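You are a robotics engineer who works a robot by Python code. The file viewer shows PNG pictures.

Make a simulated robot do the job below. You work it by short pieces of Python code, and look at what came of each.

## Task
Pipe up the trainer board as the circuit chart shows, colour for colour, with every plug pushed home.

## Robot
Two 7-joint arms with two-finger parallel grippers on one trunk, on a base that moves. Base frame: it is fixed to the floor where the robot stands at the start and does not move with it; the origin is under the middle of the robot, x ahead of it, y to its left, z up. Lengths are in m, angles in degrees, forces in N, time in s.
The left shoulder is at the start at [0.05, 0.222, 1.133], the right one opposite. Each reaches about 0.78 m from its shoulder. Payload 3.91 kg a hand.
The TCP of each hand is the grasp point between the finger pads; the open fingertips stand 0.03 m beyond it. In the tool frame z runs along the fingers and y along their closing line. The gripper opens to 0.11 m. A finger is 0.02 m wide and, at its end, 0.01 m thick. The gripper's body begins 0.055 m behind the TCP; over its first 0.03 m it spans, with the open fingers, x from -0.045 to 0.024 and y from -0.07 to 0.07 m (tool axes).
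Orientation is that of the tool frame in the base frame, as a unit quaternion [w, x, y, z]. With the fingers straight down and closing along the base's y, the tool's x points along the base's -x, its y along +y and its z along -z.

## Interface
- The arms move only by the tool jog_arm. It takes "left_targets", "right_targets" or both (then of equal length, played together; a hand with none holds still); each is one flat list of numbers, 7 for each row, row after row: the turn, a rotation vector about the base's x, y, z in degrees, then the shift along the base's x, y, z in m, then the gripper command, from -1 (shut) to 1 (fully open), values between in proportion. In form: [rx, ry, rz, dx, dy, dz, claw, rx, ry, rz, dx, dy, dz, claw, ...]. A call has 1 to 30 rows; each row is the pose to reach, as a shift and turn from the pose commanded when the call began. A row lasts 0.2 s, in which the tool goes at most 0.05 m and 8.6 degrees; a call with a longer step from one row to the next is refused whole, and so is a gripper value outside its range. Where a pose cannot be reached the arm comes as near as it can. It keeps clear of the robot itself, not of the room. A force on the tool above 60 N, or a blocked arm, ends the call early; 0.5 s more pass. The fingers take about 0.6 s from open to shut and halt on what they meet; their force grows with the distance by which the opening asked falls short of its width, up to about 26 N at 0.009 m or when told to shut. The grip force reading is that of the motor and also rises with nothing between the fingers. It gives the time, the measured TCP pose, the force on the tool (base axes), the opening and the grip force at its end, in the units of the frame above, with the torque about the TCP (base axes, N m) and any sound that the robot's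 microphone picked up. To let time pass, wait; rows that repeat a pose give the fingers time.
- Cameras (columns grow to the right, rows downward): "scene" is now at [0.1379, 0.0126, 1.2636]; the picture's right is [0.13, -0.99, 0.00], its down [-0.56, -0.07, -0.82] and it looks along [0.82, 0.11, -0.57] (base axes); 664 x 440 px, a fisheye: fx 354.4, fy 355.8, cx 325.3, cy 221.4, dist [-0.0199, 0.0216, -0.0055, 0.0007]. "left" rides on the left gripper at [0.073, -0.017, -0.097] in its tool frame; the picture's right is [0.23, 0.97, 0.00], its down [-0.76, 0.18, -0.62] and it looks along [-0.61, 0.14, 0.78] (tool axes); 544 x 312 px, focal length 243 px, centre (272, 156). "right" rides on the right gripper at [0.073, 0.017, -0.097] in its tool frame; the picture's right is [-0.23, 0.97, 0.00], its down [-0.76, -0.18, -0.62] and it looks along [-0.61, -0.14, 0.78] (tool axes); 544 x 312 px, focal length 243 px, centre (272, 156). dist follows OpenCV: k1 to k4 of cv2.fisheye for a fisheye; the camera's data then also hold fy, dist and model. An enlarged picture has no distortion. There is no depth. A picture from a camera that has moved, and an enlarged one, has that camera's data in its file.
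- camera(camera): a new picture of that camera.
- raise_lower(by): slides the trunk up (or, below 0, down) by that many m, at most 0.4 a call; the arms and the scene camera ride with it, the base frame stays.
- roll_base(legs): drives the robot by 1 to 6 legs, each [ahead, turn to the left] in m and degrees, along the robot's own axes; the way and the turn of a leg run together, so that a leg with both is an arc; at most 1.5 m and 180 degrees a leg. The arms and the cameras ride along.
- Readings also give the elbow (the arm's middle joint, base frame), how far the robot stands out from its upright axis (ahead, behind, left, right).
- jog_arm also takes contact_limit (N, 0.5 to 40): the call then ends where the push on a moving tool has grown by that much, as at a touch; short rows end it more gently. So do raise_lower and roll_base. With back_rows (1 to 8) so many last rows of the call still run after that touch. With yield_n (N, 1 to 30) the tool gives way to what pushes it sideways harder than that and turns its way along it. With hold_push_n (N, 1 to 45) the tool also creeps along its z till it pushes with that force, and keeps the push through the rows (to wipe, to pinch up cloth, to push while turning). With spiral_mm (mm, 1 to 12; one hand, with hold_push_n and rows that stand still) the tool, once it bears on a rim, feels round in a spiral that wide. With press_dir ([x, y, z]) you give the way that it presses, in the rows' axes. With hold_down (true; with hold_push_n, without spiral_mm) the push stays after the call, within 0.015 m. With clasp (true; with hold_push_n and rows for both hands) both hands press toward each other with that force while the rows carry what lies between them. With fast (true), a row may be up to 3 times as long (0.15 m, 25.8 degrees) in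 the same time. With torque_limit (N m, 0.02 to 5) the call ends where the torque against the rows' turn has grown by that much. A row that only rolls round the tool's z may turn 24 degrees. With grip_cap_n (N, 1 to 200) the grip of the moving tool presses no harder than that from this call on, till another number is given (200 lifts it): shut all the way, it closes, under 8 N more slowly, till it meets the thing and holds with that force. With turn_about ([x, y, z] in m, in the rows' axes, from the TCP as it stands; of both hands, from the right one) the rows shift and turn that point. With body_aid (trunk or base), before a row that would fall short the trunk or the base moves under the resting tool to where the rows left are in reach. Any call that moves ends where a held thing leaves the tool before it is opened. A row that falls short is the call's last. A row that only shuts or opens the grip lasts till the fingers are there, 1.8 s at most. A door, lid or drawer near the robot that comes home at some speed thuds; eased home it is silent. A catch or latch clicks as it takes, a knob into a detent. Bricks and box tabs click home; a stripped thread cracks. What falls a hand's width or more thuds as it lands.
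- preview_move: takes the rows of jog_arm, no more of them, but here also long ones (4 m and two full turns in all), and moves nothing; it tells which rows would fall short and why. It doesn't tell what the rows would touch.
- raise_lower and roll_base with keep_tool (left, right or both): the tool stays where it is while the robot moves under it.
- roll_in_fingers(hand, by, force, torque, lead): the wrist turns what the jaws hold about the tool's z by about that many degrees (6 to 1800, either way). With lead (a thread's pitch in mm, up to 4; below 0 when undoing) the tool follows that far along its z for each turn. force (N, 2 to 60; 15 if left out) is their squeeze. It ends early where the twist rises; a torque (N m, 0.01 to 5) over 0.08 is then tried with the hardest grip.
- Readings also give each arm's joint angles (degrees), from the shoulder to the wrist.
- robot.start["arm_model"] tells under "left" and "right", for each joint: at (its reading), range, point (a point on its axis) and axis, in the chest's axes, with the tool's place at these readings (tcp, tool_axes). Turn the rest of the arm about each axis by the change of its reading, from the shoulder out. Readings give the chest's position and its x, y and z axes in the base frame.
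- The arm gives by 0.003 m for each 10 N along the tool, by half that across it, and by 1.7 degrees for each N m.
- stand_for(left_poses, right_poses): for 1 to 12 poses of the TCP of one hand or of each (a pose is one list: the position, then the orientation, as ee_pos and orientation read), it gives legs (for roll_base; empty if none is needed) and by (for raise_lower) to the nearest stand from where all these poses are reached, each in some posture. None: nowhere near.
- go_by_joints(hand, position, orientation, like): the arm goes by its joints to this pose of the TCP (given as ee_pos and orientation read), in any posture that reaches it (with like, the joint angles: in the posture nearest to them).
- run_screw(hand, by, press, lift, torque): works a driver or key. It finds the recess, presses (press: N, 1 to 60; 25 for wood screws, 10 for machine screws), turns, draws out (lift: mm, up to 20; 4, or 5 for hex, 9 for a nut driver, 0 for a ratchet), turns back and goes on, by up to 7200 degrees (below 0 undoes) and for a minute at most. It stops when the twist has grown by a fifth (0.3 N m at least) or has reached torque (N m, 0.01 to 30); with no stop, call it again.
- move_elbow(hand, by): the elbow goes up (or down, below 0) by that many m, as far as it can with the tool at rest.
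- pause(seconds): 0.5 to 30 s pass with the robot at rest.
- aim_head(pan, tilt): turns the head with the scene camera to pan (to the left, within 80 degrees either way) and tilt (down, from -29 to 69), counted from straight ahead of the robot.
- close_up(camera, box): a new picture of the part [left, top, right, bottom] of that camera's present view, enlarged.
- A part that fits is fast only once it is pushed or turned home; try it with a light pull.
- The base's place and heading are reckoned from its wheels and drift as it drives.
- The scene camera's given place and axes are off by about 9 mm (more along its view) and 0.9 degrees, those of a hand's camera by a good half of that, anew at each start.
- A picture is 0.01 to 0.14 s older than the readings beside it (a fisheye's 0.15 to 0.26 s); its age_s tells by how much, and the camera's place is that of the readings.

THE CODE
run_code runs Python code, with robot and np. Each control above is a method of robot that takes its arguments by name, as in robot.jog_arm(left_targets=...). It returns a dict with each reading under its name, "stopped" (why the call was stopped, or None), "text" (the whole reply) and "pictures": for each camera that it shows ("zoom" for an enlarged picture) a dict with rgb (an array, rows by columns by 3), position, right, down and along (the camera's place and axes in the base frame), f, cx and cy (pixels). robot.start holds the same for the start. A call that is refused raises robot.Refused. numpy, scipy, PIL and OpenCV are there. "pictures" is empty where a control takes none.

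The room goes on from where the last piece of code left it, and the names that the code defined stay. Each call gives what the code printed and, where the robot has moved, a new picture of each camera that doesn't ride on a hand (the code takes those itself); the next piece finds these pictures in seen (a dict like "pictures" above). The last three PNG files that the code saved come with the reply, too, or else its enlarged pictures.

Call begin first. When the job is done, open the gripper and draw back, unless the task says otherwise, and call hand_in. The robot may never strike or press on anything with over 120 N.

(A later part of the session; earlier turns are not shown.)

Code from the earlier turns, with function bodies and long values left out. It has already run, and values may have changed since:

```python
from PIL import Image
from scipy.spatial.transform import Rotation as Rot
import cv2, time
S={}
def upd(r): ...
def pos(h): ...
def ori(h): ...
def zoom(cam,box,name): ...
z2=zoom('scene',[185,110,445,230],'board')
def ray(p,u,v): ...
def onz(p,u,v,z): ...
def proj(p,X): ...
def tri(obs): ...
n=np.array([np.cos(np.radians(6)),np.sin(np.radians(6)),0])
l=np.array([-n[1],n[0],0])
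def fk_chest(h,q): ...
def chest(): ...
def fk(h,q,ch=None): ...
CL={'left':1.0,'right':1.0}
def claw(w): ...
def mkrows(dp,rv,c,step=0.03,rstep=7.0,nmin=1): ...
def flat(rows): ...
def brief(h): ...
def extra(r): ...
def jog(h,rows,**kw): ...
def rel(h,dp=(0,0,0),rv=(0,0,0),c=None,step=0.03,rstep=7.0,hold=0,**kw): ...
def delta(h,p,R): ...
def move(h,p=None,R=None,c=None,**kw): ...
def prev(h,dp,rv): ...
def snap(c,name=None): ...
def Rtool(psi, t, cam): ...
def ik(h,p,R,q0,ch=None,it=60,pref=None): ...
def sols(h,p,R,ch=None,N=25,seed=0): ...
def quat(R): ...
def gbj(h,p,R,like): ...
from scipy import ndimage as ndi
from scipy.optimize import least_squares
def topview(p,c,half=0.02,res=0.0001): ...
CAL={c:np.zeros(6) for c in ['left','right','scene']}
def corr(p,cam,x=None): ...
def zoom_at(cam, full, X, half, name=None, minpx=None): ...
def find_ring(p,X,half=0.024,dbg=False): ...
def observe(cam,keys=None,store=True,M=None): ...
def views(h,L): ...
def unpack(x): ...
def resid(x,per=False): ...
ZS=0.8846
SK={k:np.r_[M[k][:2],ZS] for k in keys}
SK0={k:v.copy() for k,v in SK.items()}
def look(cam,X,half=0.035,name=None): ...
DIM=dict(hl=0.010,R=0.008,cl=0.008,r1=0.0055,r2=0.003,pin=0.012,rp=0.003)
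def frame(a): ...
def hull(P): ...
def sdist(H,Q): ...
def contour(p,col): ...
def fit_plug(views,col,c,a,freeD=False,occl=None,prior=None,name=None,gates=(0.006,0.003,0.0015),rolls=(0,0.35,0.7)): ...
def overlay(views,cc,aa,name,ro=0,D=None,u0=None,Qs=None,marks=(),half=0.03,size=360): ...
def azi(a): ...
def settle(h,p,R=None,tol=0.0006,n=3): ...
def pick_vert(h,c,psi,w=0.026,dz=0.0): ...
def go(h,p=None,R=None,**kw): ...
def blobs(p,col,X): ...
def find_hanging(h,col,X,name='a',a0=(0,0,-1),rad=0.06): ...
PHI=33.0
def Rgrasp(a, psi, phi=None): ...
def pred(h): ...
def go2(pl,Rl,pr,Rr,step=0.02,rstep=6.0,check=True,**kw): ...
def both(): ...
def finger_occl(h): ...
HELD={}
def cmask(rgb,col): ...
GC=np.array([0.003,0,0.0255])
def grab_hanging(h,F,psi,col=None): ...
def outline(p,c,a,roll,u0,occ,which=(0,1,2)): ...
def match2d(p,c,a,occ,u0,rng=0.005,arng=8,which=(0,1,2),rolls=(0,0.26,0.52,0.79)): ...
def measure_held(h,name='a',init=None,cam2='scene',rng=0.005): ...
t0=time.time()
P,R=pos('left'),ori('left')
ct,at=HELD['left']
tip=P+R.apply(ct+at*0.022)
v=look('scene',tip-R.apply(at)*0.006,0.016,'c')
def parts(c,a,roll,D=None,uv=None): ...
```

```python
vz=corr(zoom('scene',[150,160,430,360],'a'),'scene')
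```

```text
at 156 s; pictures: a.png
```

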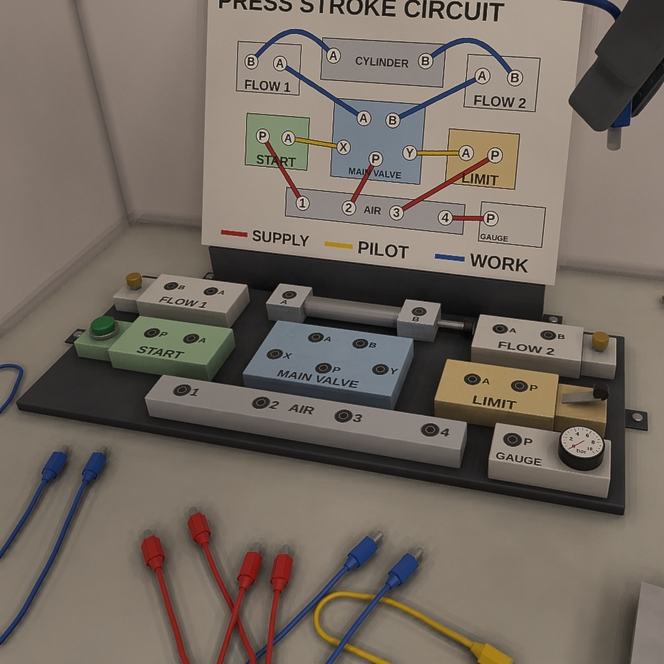

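```python
z2c=corr(z2,'scene')
for nm,a,b in [('chartBL',(197,243),(202,245)),('chartBR',(553,275),(555,286)),('cylA sym',(334,36),(333,55)),('green',(110,299),(103,324)),('knobL',(133,267),(134,276)),('knobR',(597,310),(600,335)),('roller',(599,346),(601,392)),('gauge',(580,378),(581,441)),('CA',(288,284),(289,295))]:
    X,e=tri([(z2c,*a),(vz,*b)]); print(nm,round(X@n,3),round(X@l,3),round(X[2],3),e)
def stand(nn,ll,hd,z=1.2):
    a=np.radians(6+hd); return (nn*n+ll*l+[0,0,z],np.array([[np.cos(a),-np.sin(a),0],[np.sin(a),np.cos(a),0],[0,0,1]]))
def ins_pose(h,k,psi,dz=0.0,held=None):
    ct,at=held or HELD[h]; R0=Rtool(psi,PHI,'lo'); a=R0.apply(at); d=np.array([0,0,-1.]); ax=np.cross(a,d); s=np.linalg.norm(ax)
    R=(Rot.from_rotvec(ax/s*np.arctan2(s,a@d)) if s>1e-9 else Rot.identity())*R0
    tip=ct+at*(DIM['hl']+DIM['pin']); return SK[k]+[0,0,dz]-R.apply(tip),R
def wrist_d(h,p,R,ch):
    sh=ch[0]+ch[1]@np.array([0.05,0.222 if h=='left' else -0.222,0]); return np.linalg.norm(p-R.apply([0,0,0.19])-sh)
for st in [(0.36,0.06,0),(0.36,0.06,15),(0.36,0.12,10),(0.37,0.15,5),(0.37,0.2,0)]:
    ch=stand(*st,z=1.17); print(st,[(h,k,psi,round(wrist_d(h,*ins_pose(h,k,psi,-0.012),ch),3)) for h,k,psi in [('left','F1B',0),('left','F1B',20),('right','CA',45),('right','MA',45),('left','CB',-15),('right','F2B',30)]])
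```

```text
chartBL 1.027 0.441 0.903 [0.0019, 0.0019]
chartBR 1.035 0.02 0.895 [0.0023, 0.0023]
cylA sym 1.11 0.285 1.118 [0.0022, 0.0022]
green 0.872 0.476 0.896 [0.0013, 0.0013]
knobL 0.961 0.493 0.894 [0.0018, 0.0018]
knobR 0.962 -0.03 0.891 [0.0017, 0.0017]
roller 0.872 -0.032 0.895 [0.0019, 0.0019]
gauge 0.81 -0.017 0.893 [0.0018, 0.0018]
CA 0.973 0.31 0.885 [0.0022, 0.0022]
(0.36, 0.06, 0) [('left', 'F1B', 0, np.float64(0.482)), ('left', 'F1B', 20, np.float64(0.471)), ('right', 'CA', 45, np.float64(0.626)), ('right', 'MA', 45, np.float64(0.541)), ('left', 'CB', -15, np.float64(0.47)), ('right', 'F2B', 30, np.float64(0.472))]
(0.36, 0.06, 15) [('left', 'F1B', 0, np.float64(0.534)), ('left', 'F1B', 20, np.float64(0.525)), ('right', 'CA', 45, np.float64(0.571)), ('right', 'MA', 45, np.float64(0.486)), ('left', 'CB', -15, np.float64(0.529)), ('right', 'F2B', 30, np.float64(0.414))]
(0.36, 0.12, 10) [('left', 'F1B', 0, np.float64(0.499)), ('left', 'F1B', 20, np.float64(0.494)), ('right', 'CA', 45, np.float64(0.552)), ('right', 'MA', 45, np.float64(0.468)), ('left', 'CB', -15, np.float64(0.523)), ('right', 'F2B', 30, np.float64(0.42))]
(0.37, 0.15, 5) [('left', 'F1B', 0, np.float64(0.465)), ('left', 'F1B', 20, np.float64(0.462)), ('right', 'CA', 45, np.float64(0.546)), ('right', 'MA', 45, np.float64(0.462)), ('left', 'CB', -15, np.float64(0.504)), ('right', 'F2B', 30, np.float64(0.426))]
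(0.37, 0.2, 0) [('left', 'F1B', 0, np.float64(0.439)), ('left', 'F1B', 20, np.float64(0.441)), ('right', 'CA', 45, np.float64(0.539)), ('right', 'MA', 45, np.float64(0.456)), ('left', 'CB', -15, np.float64(0.504)), ('right', 'F2B', 30, np.float64(0.443))]
at 156 s; pictures: none, as the robot has not moved
```

```python
go2([0.68,0.21,1.10],Rtool(-30,34,'lo'),[0.68,0.02,1.10],Rtool(35,34,'lo')); both()
def drive(legs):
    r=upd(robot.roll_base(legs=legs)); x,y,hd=S['robot x, y, heading']; P=np.array([x,y,0])
    print('base',r['stopped'],extra(r),'n %.3f l %.3f hd %.1f'%(P@n,P@l,hd-6),'z',S['chest position'][2]); return r
drive([[0,19],[0.165,0]]); both()
def localize(cam,keys=None):
    o=observe(cam,keys,store=False); ks=list(o)
    if len(ks)<3: print('few',ks); return o
    A=np.array([SK0[k][:2] for k in ks]); B=np.array([o[k][0][:2] for k in ks]); a0=A.mean(0)
    def T(x,A): c,s=np.cos(x[2]),np.sin(x[2]); return (A-a0)@np.array([[c,s],[-s,c]])+a0+x[:2]
    f=least_squares(lambda x:(T(x,A)-B).ravel()*1000,np.zeros(3),loss='cauchy',x_scale=0.001)
    for k in SK: SK[k]=np.r_[T(f.x,SK0[k][None,:2])[0],ZS]
    print('localize',cam,len(ks),'shift',f.x[:2],'rot %.2f'%np.degrees(f.x[2]),'max res %.2f'%np.abs(f.fun).max()); return o
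upd(robot.aim_head(pan=3,tilt=40)); robot.pause(seconds=0.5)
localize('scene');
```

```text
left p=[0.6773 0.2098 1.1013] q=[74.3, 48.2, -63.1, 112.7, 71.8, -76.5, 24.1] elbow=[0.4085, 0.4757, 1.1687] F=[0.0, 0.3, -0.4] gap=0.013 gf=25.6 el_l 0.43
right p=[0.68   0.0192 1.0996] q=[82.1, 33.9, -73.6, 114.1, 62.8, -81.7, 49.3] elbow=[0.5515, -0.3205, 1.1889] F=[0.3, 0.2, -0.2] gap=0.012 gf=26.2
base None [] n 0.363 l 0.055 hd 21.0 z 1.2198
left p=[0.7288 0.4355 1.1006] q=[74.2, 48.3, -63.1, 112.7, 71.8, -76.5, 24.0] elbow=[0.3858, 0.59, 1.1716] F=[0.5, -0.2, 0.2] gap=0.013 gf=25.7 el_l 0.546
right p=[0.7966 0.2586 1.0997] q=[82.1, 33.9, -73.6, 114.1, 62.8, -81.7, 49.3] elbow=[0.7966, -0.1042, 1.1908] F=[-0.4, 0.0, -0.1] gap=0.012 gf=25.8
localize scene 20 shift [-0.0045  0.0107] rot 0.75 max res 1.39
at 163 s; pictures: scene, 536_zoom.png, 537_zoom.png, 538_zoom.png
```

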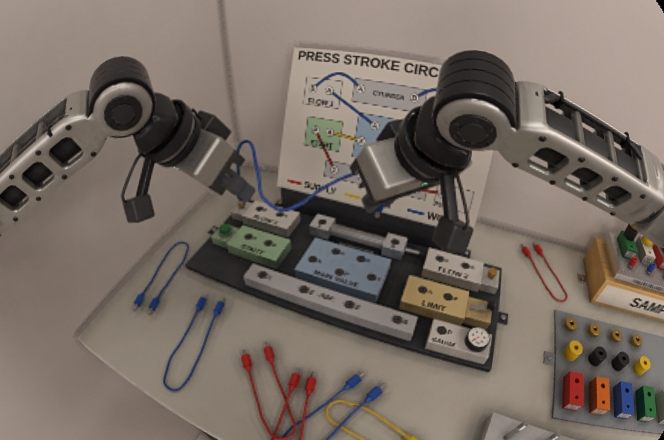

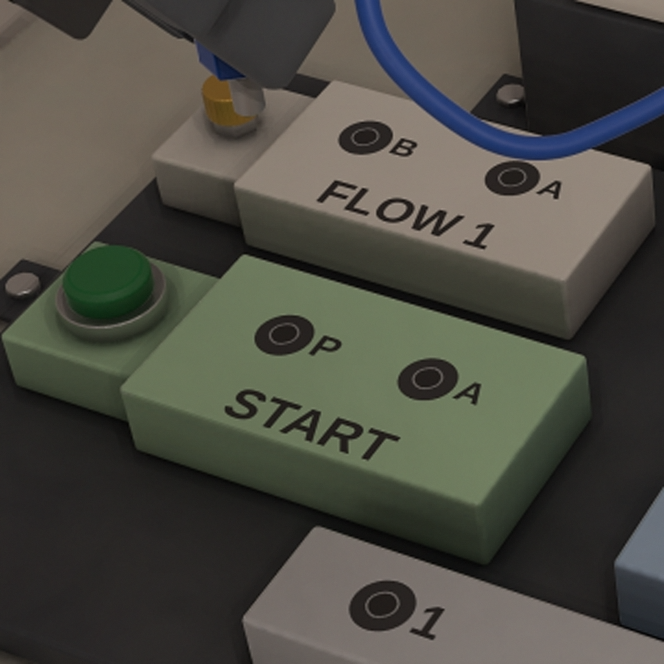

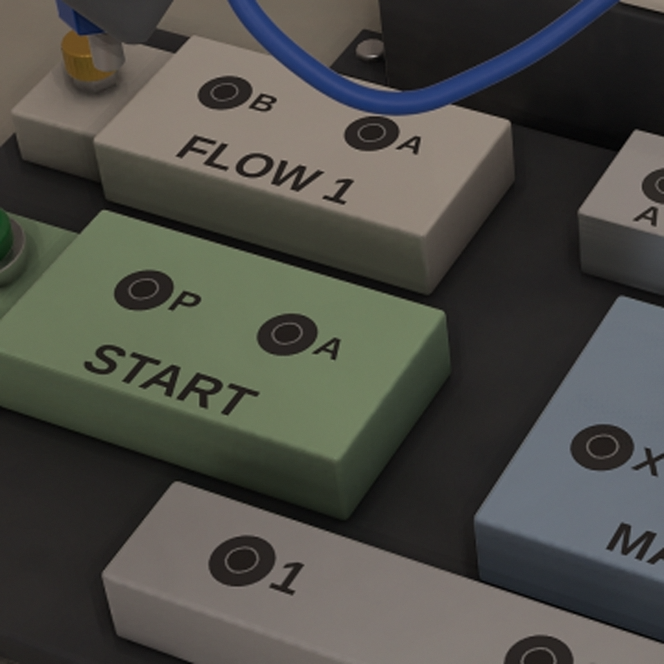

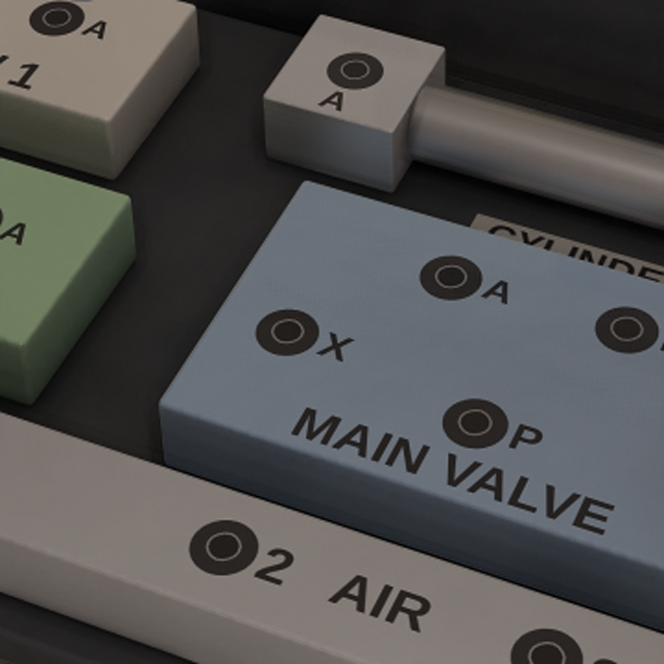

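```python
upd(robot.raise_lower(by=-0.05)); print(S['chest position'])
pl,Rl=ins_pose('left','F1B',0,0.09); pr,Rr=ins_pose('right','CA',50,0.05)
print(wrist_d('right',*ins_pose('right','CA',50,-0.012),chest()),wrist_d('left',*ins_pose('left','F1B',5,-0.012),chest()))
go2(pl+[-0.04,0,0],Rl,pr,Rr); both()
snap('right','a'); snap('left','b');
```

```text
[0.3525, 0.0902, 1.1709]
0.5581347042643409 0.5532694403326385
left p=[0.854  0.5573 1.019 ] q=[76.4, 31.6, -63.2, 66.3, 69.4, -68.4, 2.7] elbow=[0.4658, 0.5555, 1.117] F=[0.3, 0.1, -0.5] gap=0.013 gf=25.7 el_l 0.504
right p=[0.9267 0.4151 0.9749] q=[79.5, 1.2, -76.7, 49.1, 58.4, -60.2, 27.0] elbow=[0.7555, 0.0611, 1.1221] F=[-1.1, 0.5, 0.2] gap=0.012 gf=26.3
at 168 s; pictures: scene, a.png, b.png
```

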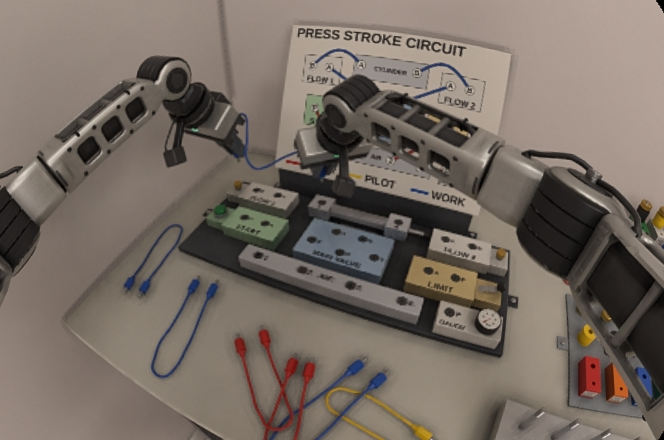

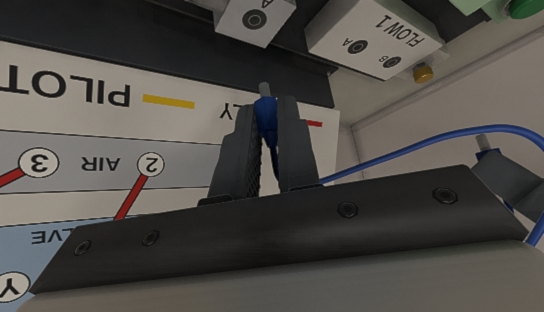

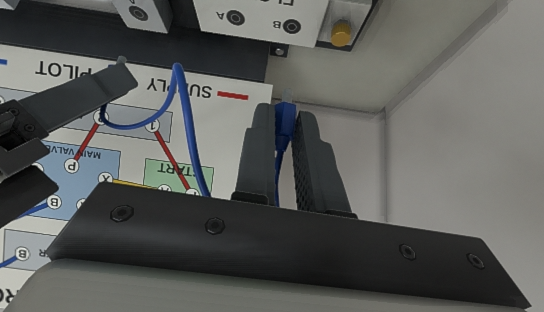

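```python
Lt=DIM['hl']+DIM['pin']
def tipw(h): ct,at=HELD[h]; return pos(h)+ori(h).apply(ct+at*Lt)
def refresh(h,k,name='a',ring=True):
    P,R=pos(h),ori(h); ct,at=HELD[h]; c,a=P+R.apply(ct),R.apply(at); u0=R.apply([0,1,0])
    v=look(h,c+0.02*a,0.034); oc=finger_occl(h)
    m=match2d(v,c,a,oc(v,c),u0,rng=0.002,arng=4); o,d=ray(v,*m[0]); tip=c+a*Lt; t2=o+d*((tip-o)@d)
    sh=R.inv().apply(t2-tip); msg='pin shift %s ang %.1f score %.2f'%((sh*1000).round(1),m[4][2]*3,m[2])
    if m[2]>0.35: HELD[h]=(ct+sh,at)
    if ring:
        f=find_ring(v,SK[k],half=0.02)
        if f is not None: msg+=' ring shift %s r %.4f n %d'%(((f[0]-SK[k])*1000).round(1),f[1],f[2]); SK[k]=f[0]
        else: msg+=' NO RING'
    overlay([v],P+R.apply(HELD[h][0]),a,name,m[3],None,u0,marks=[SK[k]],half=0.045,size=420); print(msg)
p,R=ins_pose('right','CA',50,0.014); move('right',p,R,step=0.01); settle('right',p,R)
refresh('right','CA'); print(tipw('right')-SK['CA'])
```

```text
pin shift [1.4 0.  0.6] ang -0.0 score 0.54 ring shift [-0.3 -1.1  0. ] r 0.0080 n 72
[0.0008 0.0013 0.0124]
at 171 s; pictures: scene, a.png
```

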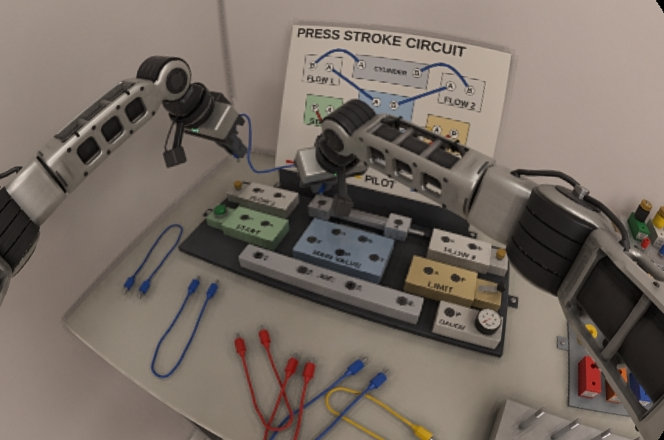

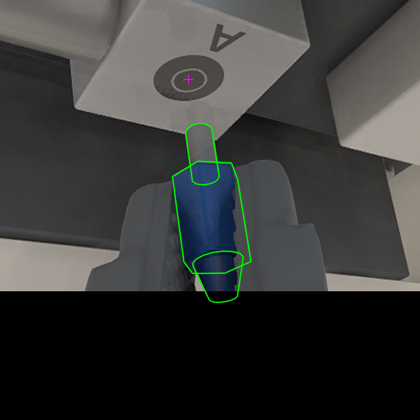

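```python
r=robot.camera(camera='right'); print(r.keys(), r['text'])
p=r['pictures']['right']; print(ori('right').inv().apply(p['position']-pos('right')), ori('right').inv().apply(p['along']))
print(pos('right'),S['right_orientation']); r=upd(robot.pause(seconds=0.5)); print(pos('right'),S['right_orientation'])
p=snap('right'); print(ori('right').inv().apply(p['position']-pos('right')), ori('right').inv().apply(p['along']))
refresh('right','CA'); print(tipw('right')-SK['CA'])
```

```text
dict_keys(['stopped', 'text', 'taken', 'pictures']) taken
[ 0.0748  0.0175 -0.0987] [-0.606  -0.1441  0.7823]
[0.927  0.4161 0.9406] [0.277, -0.402, 0.863, 0.131]
[0.9269 0.4161 0.9405] [0.276, -0.402, 0.863, 0.131]
[ 0.0749  0.0174 -0.0985] [-0.6069 -0.1442  0.7816]
pin shift [-0. -0. -0.] ang -0.0 score 0.52 ring shift [-0.   0.1  0. ] r 0.0080 n 72
[0.0007 0.0012 0.0123]
at 171 s; pictures: scene, a.png
```

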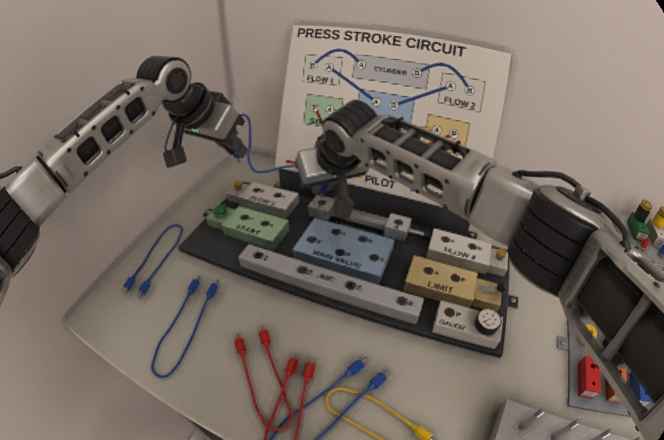

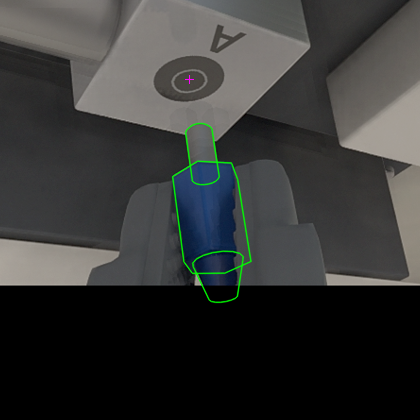

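```python
def camtool(h,p=None):
    p=p or snap(h); s=1 if h=='right' else -1
    Rc=np.stack([p['right'],p['down'],p['along']],1)
    al=np.array([-0.6077,-0.1425*s,0.7813]); rt=np.array([-0.2281*s,0.9736,0]); al/=np.linalg.norm(al); rt-=al*(rt@al); rt/=np.linalg.norm(rt)
    Rn=np.stack([rt,np.cross(al,rt),al],1); R=Rot.from_matrix(Rc@Rn.T)
    return p['position']-R.apply([0.073,0.017*s,-0.097]),R
cum=np.zeros(3)
for d in [(0,0,0),(0,0,0.004),(0.003,0,0),(0,0.003,0),(-0.003,0,0),(0,-0.003,0),(0,0,-0.004)]:
    rel('right',d,hold=1); cum+=d; P,R=camtool('right'); pf=fk('right',S['right_joint angles'])[0]
    v=look('right',SK['CA'],0.025); f=find_ring(v,SK['CA'],0.02)
    print(pos('right')-cum,P-cum,pf-cum,np.degrees((R*ori('right').inv()).as_rotvec()).round(2),f[0],round(f[1],5))
Image.new('RGB',(8,8)).save('a.png')
```

```text
[0.9268 0.4162 0.9406] [0.925  0.4145 0.9406] [0.9258 0.4156 0.9402] [-0.05  0.01 -0.08] [0.9329 0.4226 0.8846] 0.00807
[0.9272 0.4168 0.9391] [0.927  0.4153 0.9393] [0.926  0.4166 0.9393] [-0.05  0.02 -0.01] [0.9337 0.4226 0.8846] 0.00803
[0.9265 0.4165 0.9387] [0.9264 0.415  0.9397] [0.926  0.4155 0.9386] [-0.13  0.17  0.18] [0.9338 0.4238 0.8846] 0.00809
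[0.9258 0.4157 0.9392] [0.9259 0.4151 0.9391] [0.9257 0.4153 0.939 ] [-0.05  0.16  0.06] [0.9333 0.4235 0.8846] 0.00803
[0.9253 0.4152 0.9394] [0.9254 0.415  0.9391] [0.9255 0.415  0.9391] [-0.15  0.12  0.07] [0.9319 0.4232 0.8846] 0.00798
[0.9257 0.4146 0.941 ] [0.9247 0.4154 0.9411] [0.9249 0.4151 0.9401] [-0.13  0.07  0.08] [0.9329 0.4247 0.8846] 0.00808
[0.9263 0.4159 0.9396] [0.9253 0.4152 0.9395] [0.9255 0.4149 0.9397] [-0.04  0.01  0.07] [0.9321 0.4232 0.8846] 0.00797
at 175 s; pictures: scene, a.png
```

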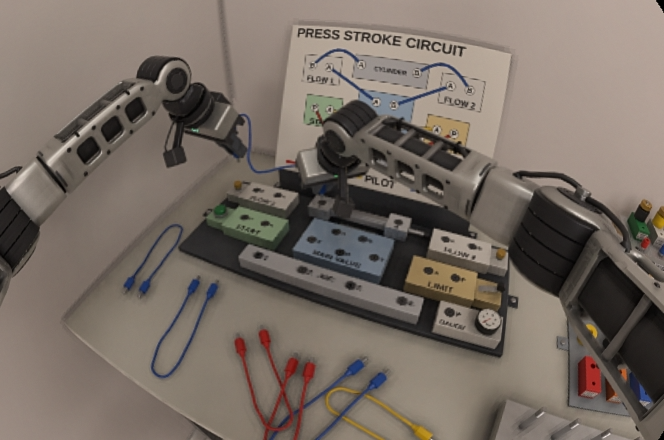

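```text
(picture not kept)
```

```python
def corr(p,cam,x=None):
    x=CAL[cam] if x is None else x
    Rg=np.stack([p['right'],p['down'],p['along']],1); Rt=Rg@Rot.from_rotvec(x[3:]).as_matrix()
    q=dict(p); q['raw']={k:p[k] for k in('position','right','down','along')}; q['position']=p['position']+Rg@x[:3]; q['right'],q['down'],q['along']=Rt.T; return q
def finger_occl(h,PR=None):
    P,R=PR or (pos(h),ori(h)); g=S[h+'_finger_gap']/2
    def f(p,cc):
        sy=np.sign(R.inv().apply(p['position']-P)[1])
        B=np.array([[x,sy*y,z] for x in(-0.0105,0.0105) for y in(g-0.0003,g+0.011) for z in(-0.03,0.0303)])
        return [hull(proj(p,P+R.apply(B)))]
    return f
RR=0.00803
def offset(h,k,name='a',ring=True):
    # ring minus pin tip, from one hand picture
    ct,at=HELD[h]; v=look(h,pos(h)+ori(h).apply(ct+0.016*at),0.04); P,R=camtool(h,v['raw'])
    c,a=P+R.apply(ct),R.apply(at); u0=R.apply([0,1,0]); oc=finger_occl(h,(P,R))
    m=match2d(v,c,a,oc(v,c),u0,rng=0.003,arng=4); o,d=ray(v,*m[0]); tip=c+a*Lt; t2=o+d*((tip-o)@d)
    sh=R.inv().apply(t2-tip); msg='pin shift %s ang %.1f score %.2f'%((sh*1000).round(1),m[4][2]*3,m[2])
    if m[2]>0.35: HELD[h]=(ct+sh,at); tip=t2
    X=None; f=find_ring(v,SK[k],half=0.02)
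    if f is not None:
        X=o+(f[0]-o)*RR/f[1]; msg+=' ring %s r %.5f n %d -> off %s'%(((f[0]-SK[k])*1000).round(1),f[1],f[2],((X-tip)*1000).round(1)); SK[k]=np.r_[X[:2],ZS]
    else: msg+=' NO RING'
    overlay([v],P+R.apply(HELD[h][0]),a,name,m[3],None,u0,marks=[SK[k] if X is None else X],half=0.04,size=400); print(msg,'axis',a.round(3))
    return None if X is None else X-tip
d=offset('right','CA'); rel('right',d+[0,0,0.006],step=0.005,hold=1); d=offset('right','CA','b')
```

```text
pin shift [-1.3 -0.1 -0.5] ang -0.7 score 0.54 ring [-0.8  0.6  0. ] r 0.00794 n 72 -> off [  0.7   0.9 -13.4] axis [-0.     0.003 -1.   ]
pin shift [0.1 0.2 0.1] ang -0.0 score 0.43 ring [0.6 1.2 0. ] r 0.00810 n 72 -> off [ 0.1 -1.  -5.7] axis [-0.     0.003 -1.   ]
at 176 s; pictures: scene, a.png, b.png
```

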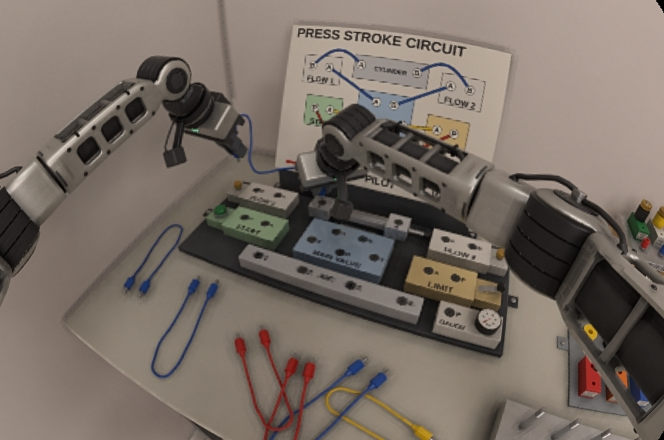

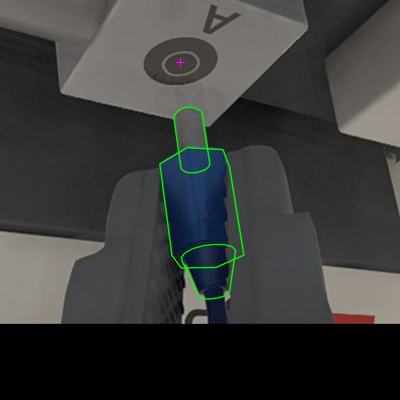

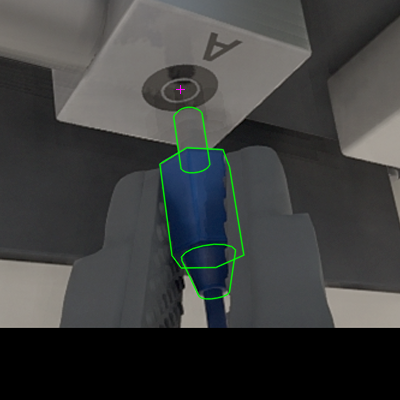

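```python
rel('right',[d[0],d[1],0.002+d[2]+0.001],step=0.003,hold=1)
z0=pos('right')[2]
r=rel('right',[0,0,-0.014],step=0.001,contact_limit=4); print(r['text'][-400:]); print(brief('right'),z0-pos('right')[2])
d2=offset('right','CA','a')
```

```text
! stopped in row 7 (right hand): the force on the tool changed by as much as was asked; the commanded pose now lies on the row's line, as far along as the tool got ["stopped in row 7 (right hand): the force on the tool changed by as much as was asked; the commanded pose now lies on the row's line, as far along as the tool got"]
 x, y, heading: [0.3562, 0.0932, 27.0]
stands out: [0.687, 0.293, 0.435, 0.293]
chest position: [0.3525, 0.0901, 1.171]
chest axes: [[0.8919, 0.4522, 0.0002], [-0.4522, 0.8919, 0.0001], [-0.0002, -0.0001, 1.0]]
head pan, tilt: [2.9, 40.0]
stopped in row 7 (right hand): the force on the tool changed by as much as was asked; the commanded pose now lies on the row's line, as far along as the tool got
right p=[0.9265 0.4161 0.9254] q=[74.7, -0.5, -77.1, 45.1, 55.7, -55.4, 25.9] elbow=[0.7444, 0.066, 1.0977] F=[-2.1, -2.1, 0.1] gap=0.012 gf=26.0 0.0048000000000000265
pin shift [-0.3 -0.1 -0.1] ang -0.4 score 0.44 ring [ 1.3 -1.9  0. ] r 0.00803 n 61 -> off [0.7 0.6 0.8] axis [-0.004  0.    -1.   ]
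at 178 s; pictures: scene, a.png
```

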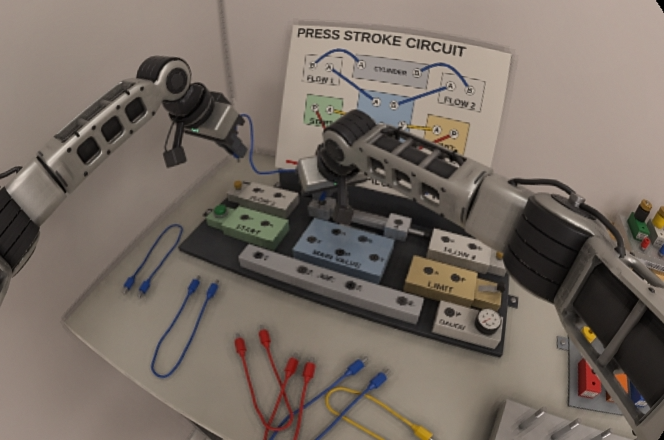

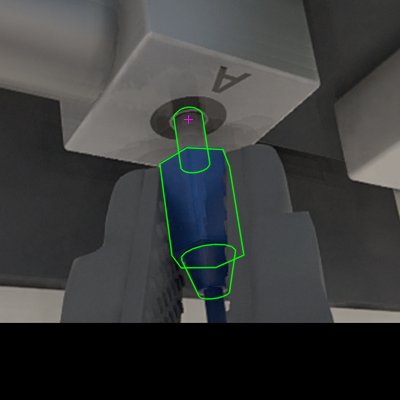

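```python
def force(h): return np.array(S[h+'_ft_force'])
rel('right',[-0.0005,-0.0005,0],hold=2); print(force('right'))
for i in range(6):
    r=rel('right',[0,0,-0.002],step=0.001,hold=2); print(round((z0-pos('right')[2])*1000,1),force('right'),S['right_moment'])
    if force('right')[2]>12 or np.linalg.norm(force('right')[:2])>8: break
v=look('right',SK['CA']+[0,0,0.008],0.025,'a')
```

```text
[-0.3 -0.8 -1. ]
3.6 [1.5 3.3 2.4] [0.13, -0.08, 0.03]
6.9 [1.4 2.8 2.9] [0.14, -0.04, 0.04]
6.3 [-0.1  0.8  5.1] [0.05, 0.03, 0.02]
7.7 [1.3 2.7 4.2] [0.12, -0.09, 0.02]
8.7 [0.3 2.4 8. ] [0.11, -0.12, 0.0]
9.2 [1.  0.8 9.1] [0.12, -0.12, 0.02]
at 184 s; pictures: scene, a.png
```

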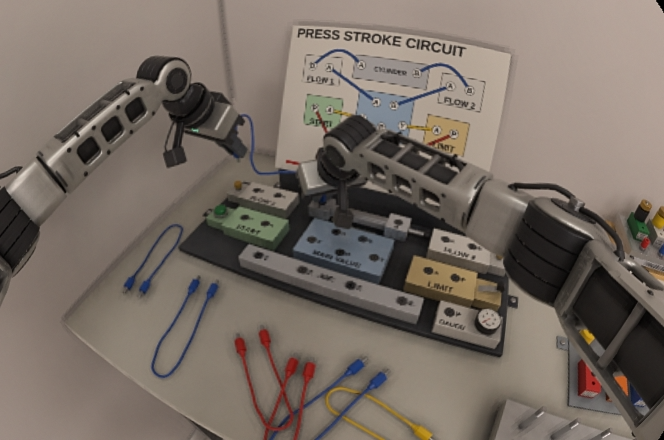

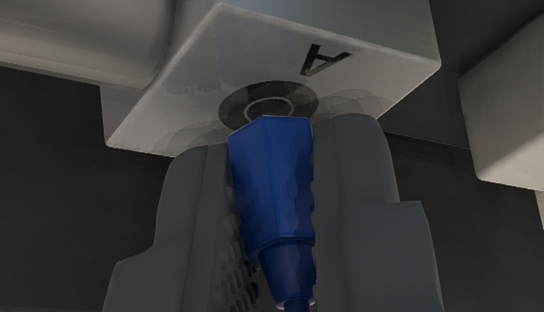

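```python
for i in range(7):
    r=rel('right',[0,0,-0.002],step=0.001,hold=2); print(round((z0-pos('right')[2])*1000,1),round((z0-fk('right',S['right_joint angles'])[0][2])*1000,1),force('right'),S['right_moment'])
    if force('right')[2]>20 or np.linalg.norm(force('right')[:2])>9 or extra(r): break
v=look('right',SK['CA']+[0,0,0.008],0.025,'a'); look('left',SK['CA']+[0,0,0.01],0.025,'b');
```

```text
9.8 9.8 [ 1.8  1.7 11.9] [0.13, -0.09, -0.02]
  ! None ['heard: snap']
13.8 12.9 [0.9 0.3 8.6] [0.09, -0.13, -0.06]
at 186 s; pictures: scene, a.png, b.png
```

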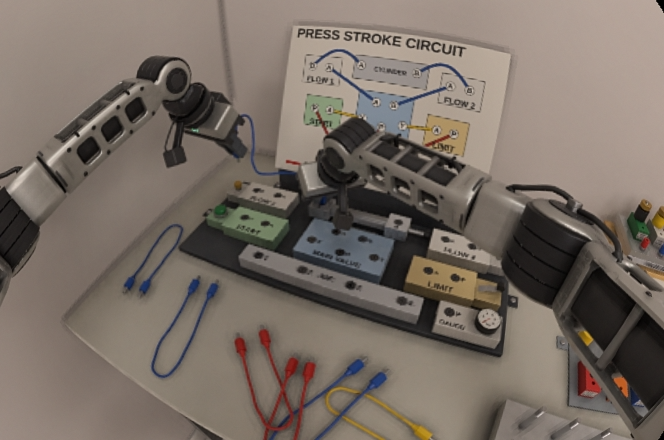

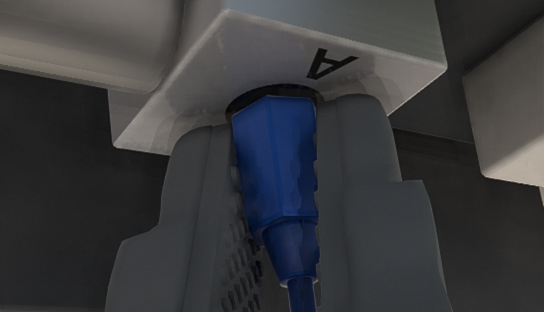

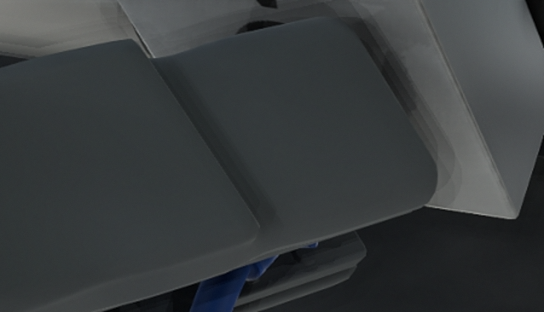

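```python
def zf(h): return (pos(h)[2]+fk(h,S[h+'_joint angles'])[0][2])/2
for dz in [-0.002,-0.002,0.003,0.003,0.002,0.002,0.001,0.001]:
    r=rel('right',[0,0,dz],step=0.001,hold=2); print(dz,round((z0-zf('right'))*1000,1),force('right'))
    if force('right')[2]<-3.5: break
```

```text
-0.002 13.6 [ 0.9  1.  11.8]
-0.002 13.7 [-1.5 -1.8 15.4]
0.003 13.4 [ 1.6 -0.2 12.1]
0.003 13.5 [1.7 2.7 6.7]
0.002 13.8 [2.2 3.5 1.4]
0.002 14.0 [1.3 3.4 0.1]
0.001 13.9 [ 1.4  4.7 -1.9]
0.001 13.7 [ 1.2  3.3 -2.7]
at 193 s; pictures: scene
```

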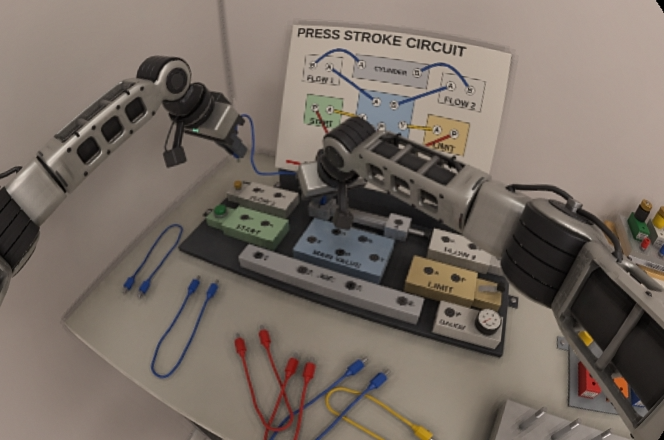

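```python
def release(h,w=0.027):
    rel(h,c=claw(w),hold=2); z=ori(h).apply([0,0,1]); e=np.r_[z[:2],0]; e/=np.linalg.norm(e)
    rel(h,[0,0,0.004]); rel(h,-0.035*e+[0,0,0.02],step=0.008); rel(h,-0.04*e+[0,0,0.05],step=0.015)
rel('right',[0,0,-0.002],step=0.001); release('right'); 
go('right',pos('right')+[-0.06,-0.12,0.04])
def approach(h,k,psi):
    p,R=ins_pose(h,k,psi,0.035); go(h,p,R,step=0.015)
    move(h,p-[0,0,0.02],R,step=0.008,hold=1); d=offset(h,k,'a'); return d
d=approach('left','F1B',5); both()
look('scene',SK['CA']+[-0.01,0.06,0.02],0.11,'b');
```

```text
pin shift [-0.2  0.3 -0.1] ang 0.2 score 0.47 ring [1.2 1.5 0. ] r 0.00797 n 72 -> off [ -0.1   1.7 -16.3] axis [ 0.001 -0.004 -1.   ]
left p=[0.8954 0.5588 0.9457] q=[72.6, 20.9, -64.6, 48.9, 64.1, -58.5, 2.0] elbow=[0.5019, 0.5116, 1.0952] F=[0.0, 0.3, -0.4] gap=0.013 gf=26.3 el_l 0.456
right p=[0.8197 0.2374 1.0329] q=[76.4, 37.6, -71.3, 115.5, 56.8, -81.3, 51.0] elbow=[0.7885, -0.1253, 1.1204] F=[-0.6, 0.4, -0.2] gap=0.027 gf=0.0
at 204 s; pictures: scene, a.png, b.png
```

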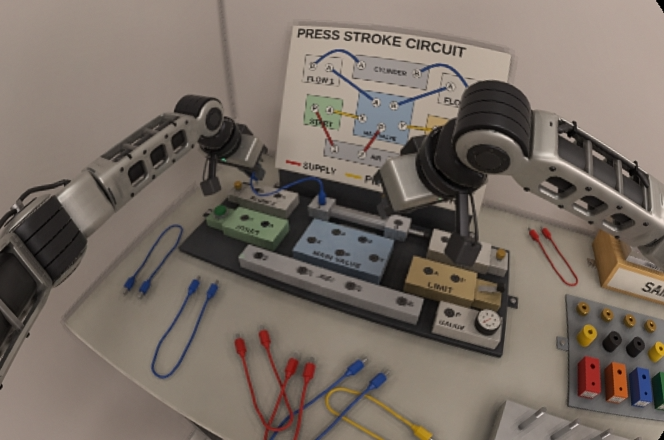

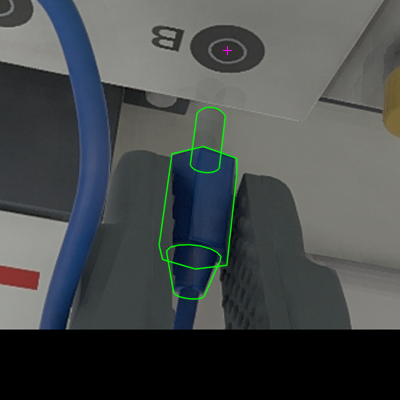

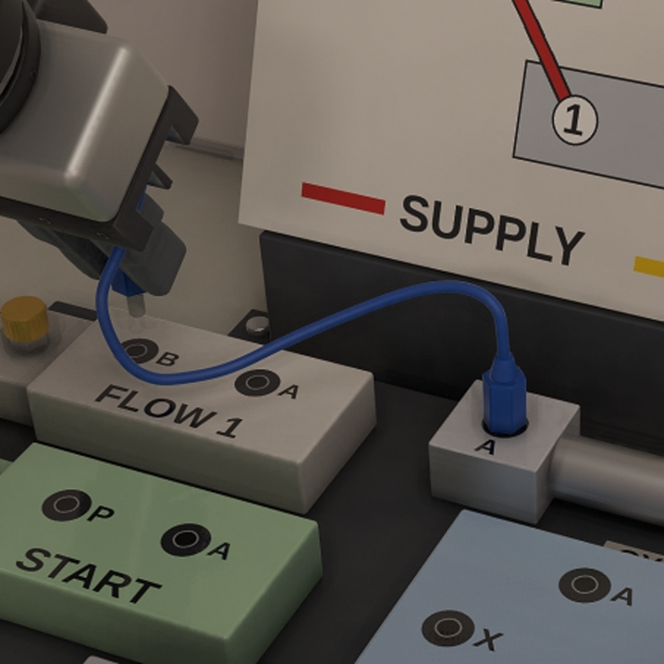

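```python
def qjog(h,rows,**kw):
    r=upd(robot.jog_arm(**{h+'_targets':flat(rows)},**kw)); CL[h]=rows[-1][6]; return r
def qrel(h,dp,step=0.001,hold=2,**kw):
    rows=mkrows(np.array(dp,float),np.zeros(3),CL[h],step); return qjog(h,rows+[rows[-1]]*hold,**kw)
def align(h,k,d):
    rel(h,d+[0,0,0.0065],step=0.005,hold=1); d=offset(h,k,'a')
    if np.linalg.norm(d[:2])>0.0015:
        rel(h,d+[0,0,0.0065],step=0.005,hold=1); d=offset(h,k,'a')
    rel(h,d+[0,0,0.003],step=0.003,hold=1)
def press(h,k,gap=0.003):
    z0=zf(h)-gap; snapd=False; log=[]
    r=qrel(h,[0,0,-0.012],hold=0,contact_limit=4); r=qrel(h,[0,0,0])
    for i in range(22):
        F=force(h); dep=(z0-zf(h))*1000; log.append('%.1f:%s'%(dep,F.round(0).astype(int).tolist()))
        if 'snap' in r['text']: snapd=True; log.append('SNAP')
        if snapd and F[2]>15: break
        if F[2]>23 or np.linalg.norm(F[:2])>12: break
        if dep<1.5 and F[2]>7: log.append('RIM'); break
        lat=np.clip(F[:2]*0.00015,-0.0005,0.0005)*(np.abs(F[:2])>1.5)
        r=qrel(h,[lat[0],lat[1],-0.0025],step=0.0013)
    print(' '.join(log)); return snapd,z0
def pulltest(h,z0):
    log=[]
    for i in range(10):
        F=force(h)
        if F[2]<-3: break
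        qrel(h,[0,0,float(np.clip((F[2]+3.5)*0.0004,0.001,0.004))]); log.append('%.1f:%s'%((z0-zf(h))*1000,force(h).round(0).astype(int).tolist()))
    print('pull',' '.join(log)); ok=force(h)[2]<-2.5 and (z0-zf(h))>0.009
    qrel(h,[0,0,-0.0025]); return ok
align('left','F1B',d); ok,z0=press('left','F1B')
if ok: print(pulltest('left',z0))
look('left',SK['F1B']+[0,0,0.008],0.025,'b');
```

```text
pin shift [-0.1  0.  -0. ] ang 0.3 score 0.46 ring [-3.7 -0.   0. ] r 0.00784 n 65 -> off [ 0.7  1.3 -5.5] axis [-0.    -0.002 -1.   ]
-1.4:[0, 0, 0] -1.9:[0, 0, 4] -1.7:[-1, 1, 8] RIM
at 209 s; pictures: scene, a.png, b.png
```

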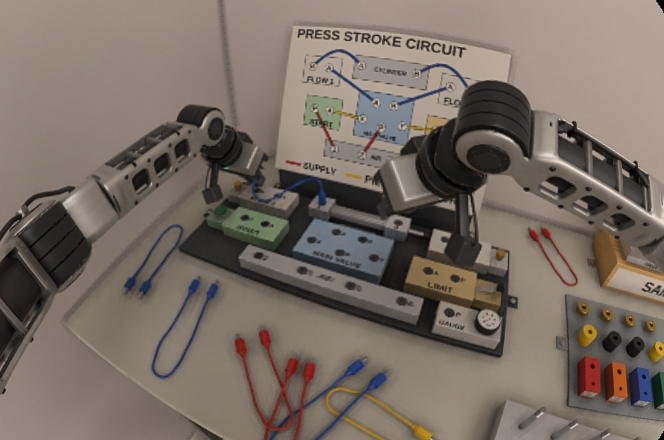

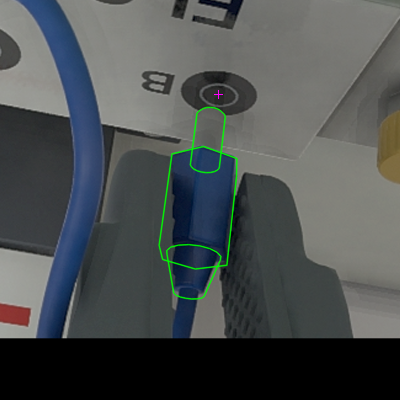

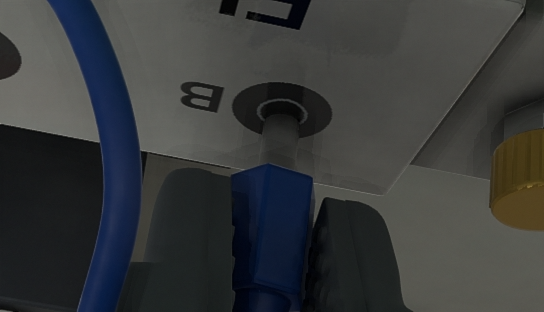

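```python
def find_ring(p,X,half=0.024,excl=(),need=52):
    res=0.0002; im,tw=topview(p,X,half,res); g=cv2.GaussianBlur(im.astype(np.float32).max(2),(0,0),0.8)
    yy,xx=np.mgrid[-60:61,-60:61]; rr=np.hypot(xx,yy)*res
    inner=((rr>0.0048)&(rr<0.0068)).astype(np.float32); outer=((rr>0.0085)&(rr<0.0100)).astype(np.float32)
    a=cv2.filter2D(g,-1,inner/inner.sum()); b=cv2.filter2D(g,-1,outer/outer.sum())
    sc=(b-a)/(b+5); m=55; sc2=sc[m:-m,m:-m]; v,u=np.unravel_index(sc2.argmax(),sc2.shape); u+=m; v+=m
    if sc2.max()<0.2: return None
    for it in range(2):
        pts=[]; rs=np.arange(0.0062,0.0098,0.00005)/res
        for an in np.linspace(0,2*np.pi,72,endpoint=False):
            val=ndi.map_coordinates(g,[v+rs*np.sin(an),u+rs*np.cos(an)],order=1); lo=np.median(val[:14]); hi=np.median(val[-20:-4])
            if hi<1.35*lo+4: continue
            th=(lo+hi)/2; i=np.argmax(val>th)
            if i>0:
                r_=rs[i-1]+(rs[i]-rs[i-1])*(th-val[i-1])/(val[i]-val[i-1]); q=[u+r_*np.cos(an),v+r_*np.sin(an)]
                if len(excl):
                    uv=proj(p,tw(*q))
                    if min(sdist(H,uv)[0] for H in excl)<6: continue
                pts.append(q)
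        if len(pts)<need*0.7: return None
        pts=np.array(pts); f=least_squares(lambda x:np.hypot(pts[:,0]-x[0],pts[:,1]-x[1])-x[2],[u,v,40],loss='cauchy',f_scale=0.4); u,v=f.x[:2]
    good=(np.abs(f.fun)<1.2).sum()
    if good<need: return None
    return tw(f.x[0],f.x[1]),f.x[2]*res,good
def offset(h,k,name='a',touch=False):
    ct,at=HELD[h]; v=look(h,pos(h)+ori(h).apply(ct+0.018*at),0.032); P,R=camtool(h,v['raw'])
    c,a=P+R.apply(ct),R.apply(at); u0=R.apply([0,1,0]); oc=finger_occl(h,(P,R))
    m=match2d(v,c,a,oc(v,c),u0,rng=0.002,arng=4); o,d=ray(v,*m[0]); tip=c+a*Lt; t2=o+d*((tip-o)@d)
    sh=R.inv().apply(t2-tip); msg='pin shift %s ang %.1f score %.2f'%((sh*1000).round(1),m[4][2]*3,m[2])
    if m[2]>0.3: tip=t2
    X=None; f=find_ring(v,SK[k],half=0.02,excl=[hull(proj(v,q)) for q in parts(tip-a*Lt,a,m[3],None,u0)],need=40)
    if f is not None:
        X=o+(f[0]-o)*RR/f[1]
        if touch:
            t3=o+d*(X[2]-o[2])/d[2]; msg+=' depth fix %.1f'%((t3-tip)@d*1000); tip=t3
        msg+=' ring %s r %.5f n %d -> off %s'%(((f[0]-SK[k])*1000).round(1),f[1],f[2],((X-tip)*1000).round(1)); SK[k]=np.r_[X[:2],ZS]
    else: msg+=' NO RING'
    HELD[h]=(R.inv().apply(tip-a*Lt-P),at)
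    overlay([v],tip-a*Lt,a,name,m[3],None,u0,marks=[SK[k] if X is None else X],half=0.04,size=360); print(msg,'axis',a.round(3))
    return None if X is None else X-tip
qrel('left',[0,0,0.003]); print(force('left')); d=offset('left','F1B','a',touch=True)
```

```text
[1.2 0.  2. ]
pin shift [-0.  -0.2  0. ] ang 0.9 score 0.42 depth fix 1.3 ring [-0.9 -1.3  0. ] r 0.00800 n 59 -> off [-2.1 -0.5  0. ] axis [-0.001  0.003 -1.   ]
at 211 s; pictures: scene, a.png
```

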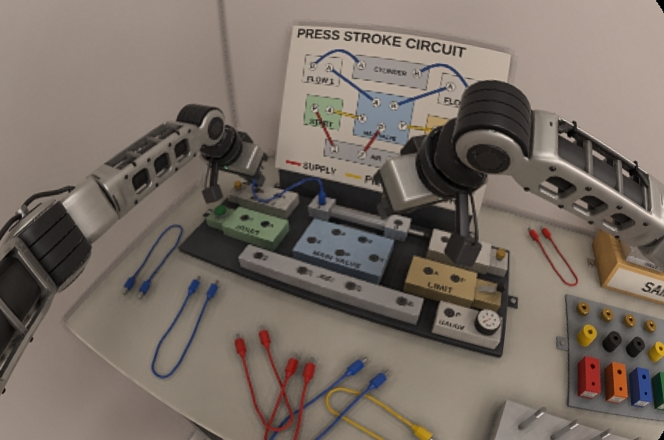

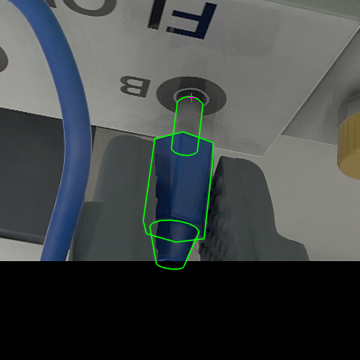

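```python
qrel('left',[0,0,0.005]); qrel('left',[d[0],d[1],0.003],step=0.002); d=offset('left','F1B','a')
rel('left',d+[0,0,0.003],step=0.003,hold=1)
ok,z0=press('left','F1B')
if ok: print(pulltest('left',z0))
look('left',SK['F1B']+[0,0,0.008],0.025,'b');
```

```text
pin shift [0.2 0.4 0. ] ang 0.6 score 0.45 ring [-0.2  1.4  0. ] r 0.00801 n 66 -> off [-0.5 -1.5 -7.1] axis [-0.005  0.001 -1.   ]
3.1:[2, 1, 0] 4.2:[-1, 1, 4] 5.8:[1, 2, 3] 6.0:[0, 4, 6] 9.0:[-1, 1, 9] 9.7:[0, 2, 12] 12.5:[0, 3, 9] SNAP 13.7:[-2, 0, 13] 13.4:[-4, 1, 16]
pull 13.1:[0, 0, 10] 13.1:[1, 0, 5] 12.6:[2, -2, -1] 12.6:[2, -1, -2] 12.5:[6, -1, -4]
True
at 230 s; pictures: scene, a.png, b.png
```

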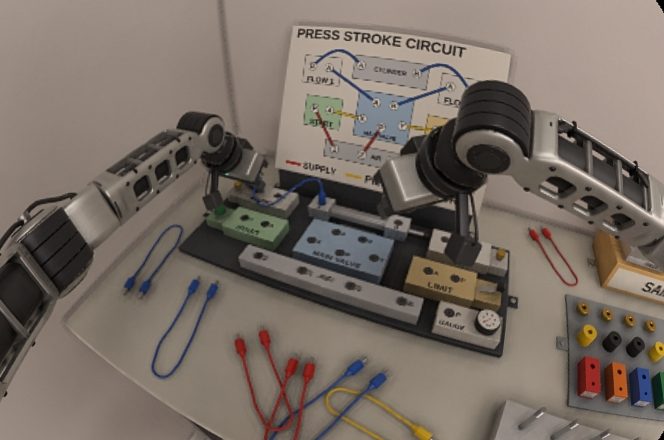

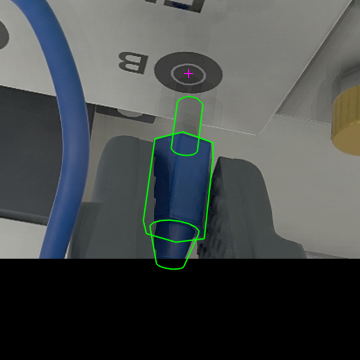

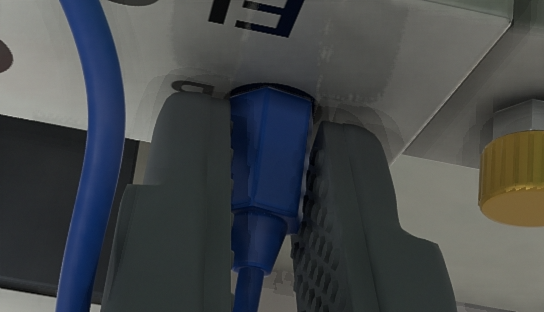

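```python
release('left'); go('left',pos('left')+[-0.04,-0.04,0.08]); both()
look('scene',SK['CA']+[-0.01,0.06,0.02],0.11,'a'); snap('left','b');
```

```text
left p=[0.779  0.5113 1.0731] q=[75.4, 42.4, -58.6, 95.4, 65.5, -81.0, 24.8] elbow=[0.4127, 0.5838, 1.1221] F=[0.3, -0.3, -0.5] gap=0.0274 gf=0.0 el_l 0.537
right p=[0.8199 0.2389 1.0325] q=[76.4, 37.6, -71.3, 115.5, 56.8, -81.3, 51.0] elbow=[0.7845, -0.1229, 1.1216] F=[0.3, 0.3, -0.2] gap=0.027 gf=0.1
at 236 s; pictures: scene, a.png, b.png
```

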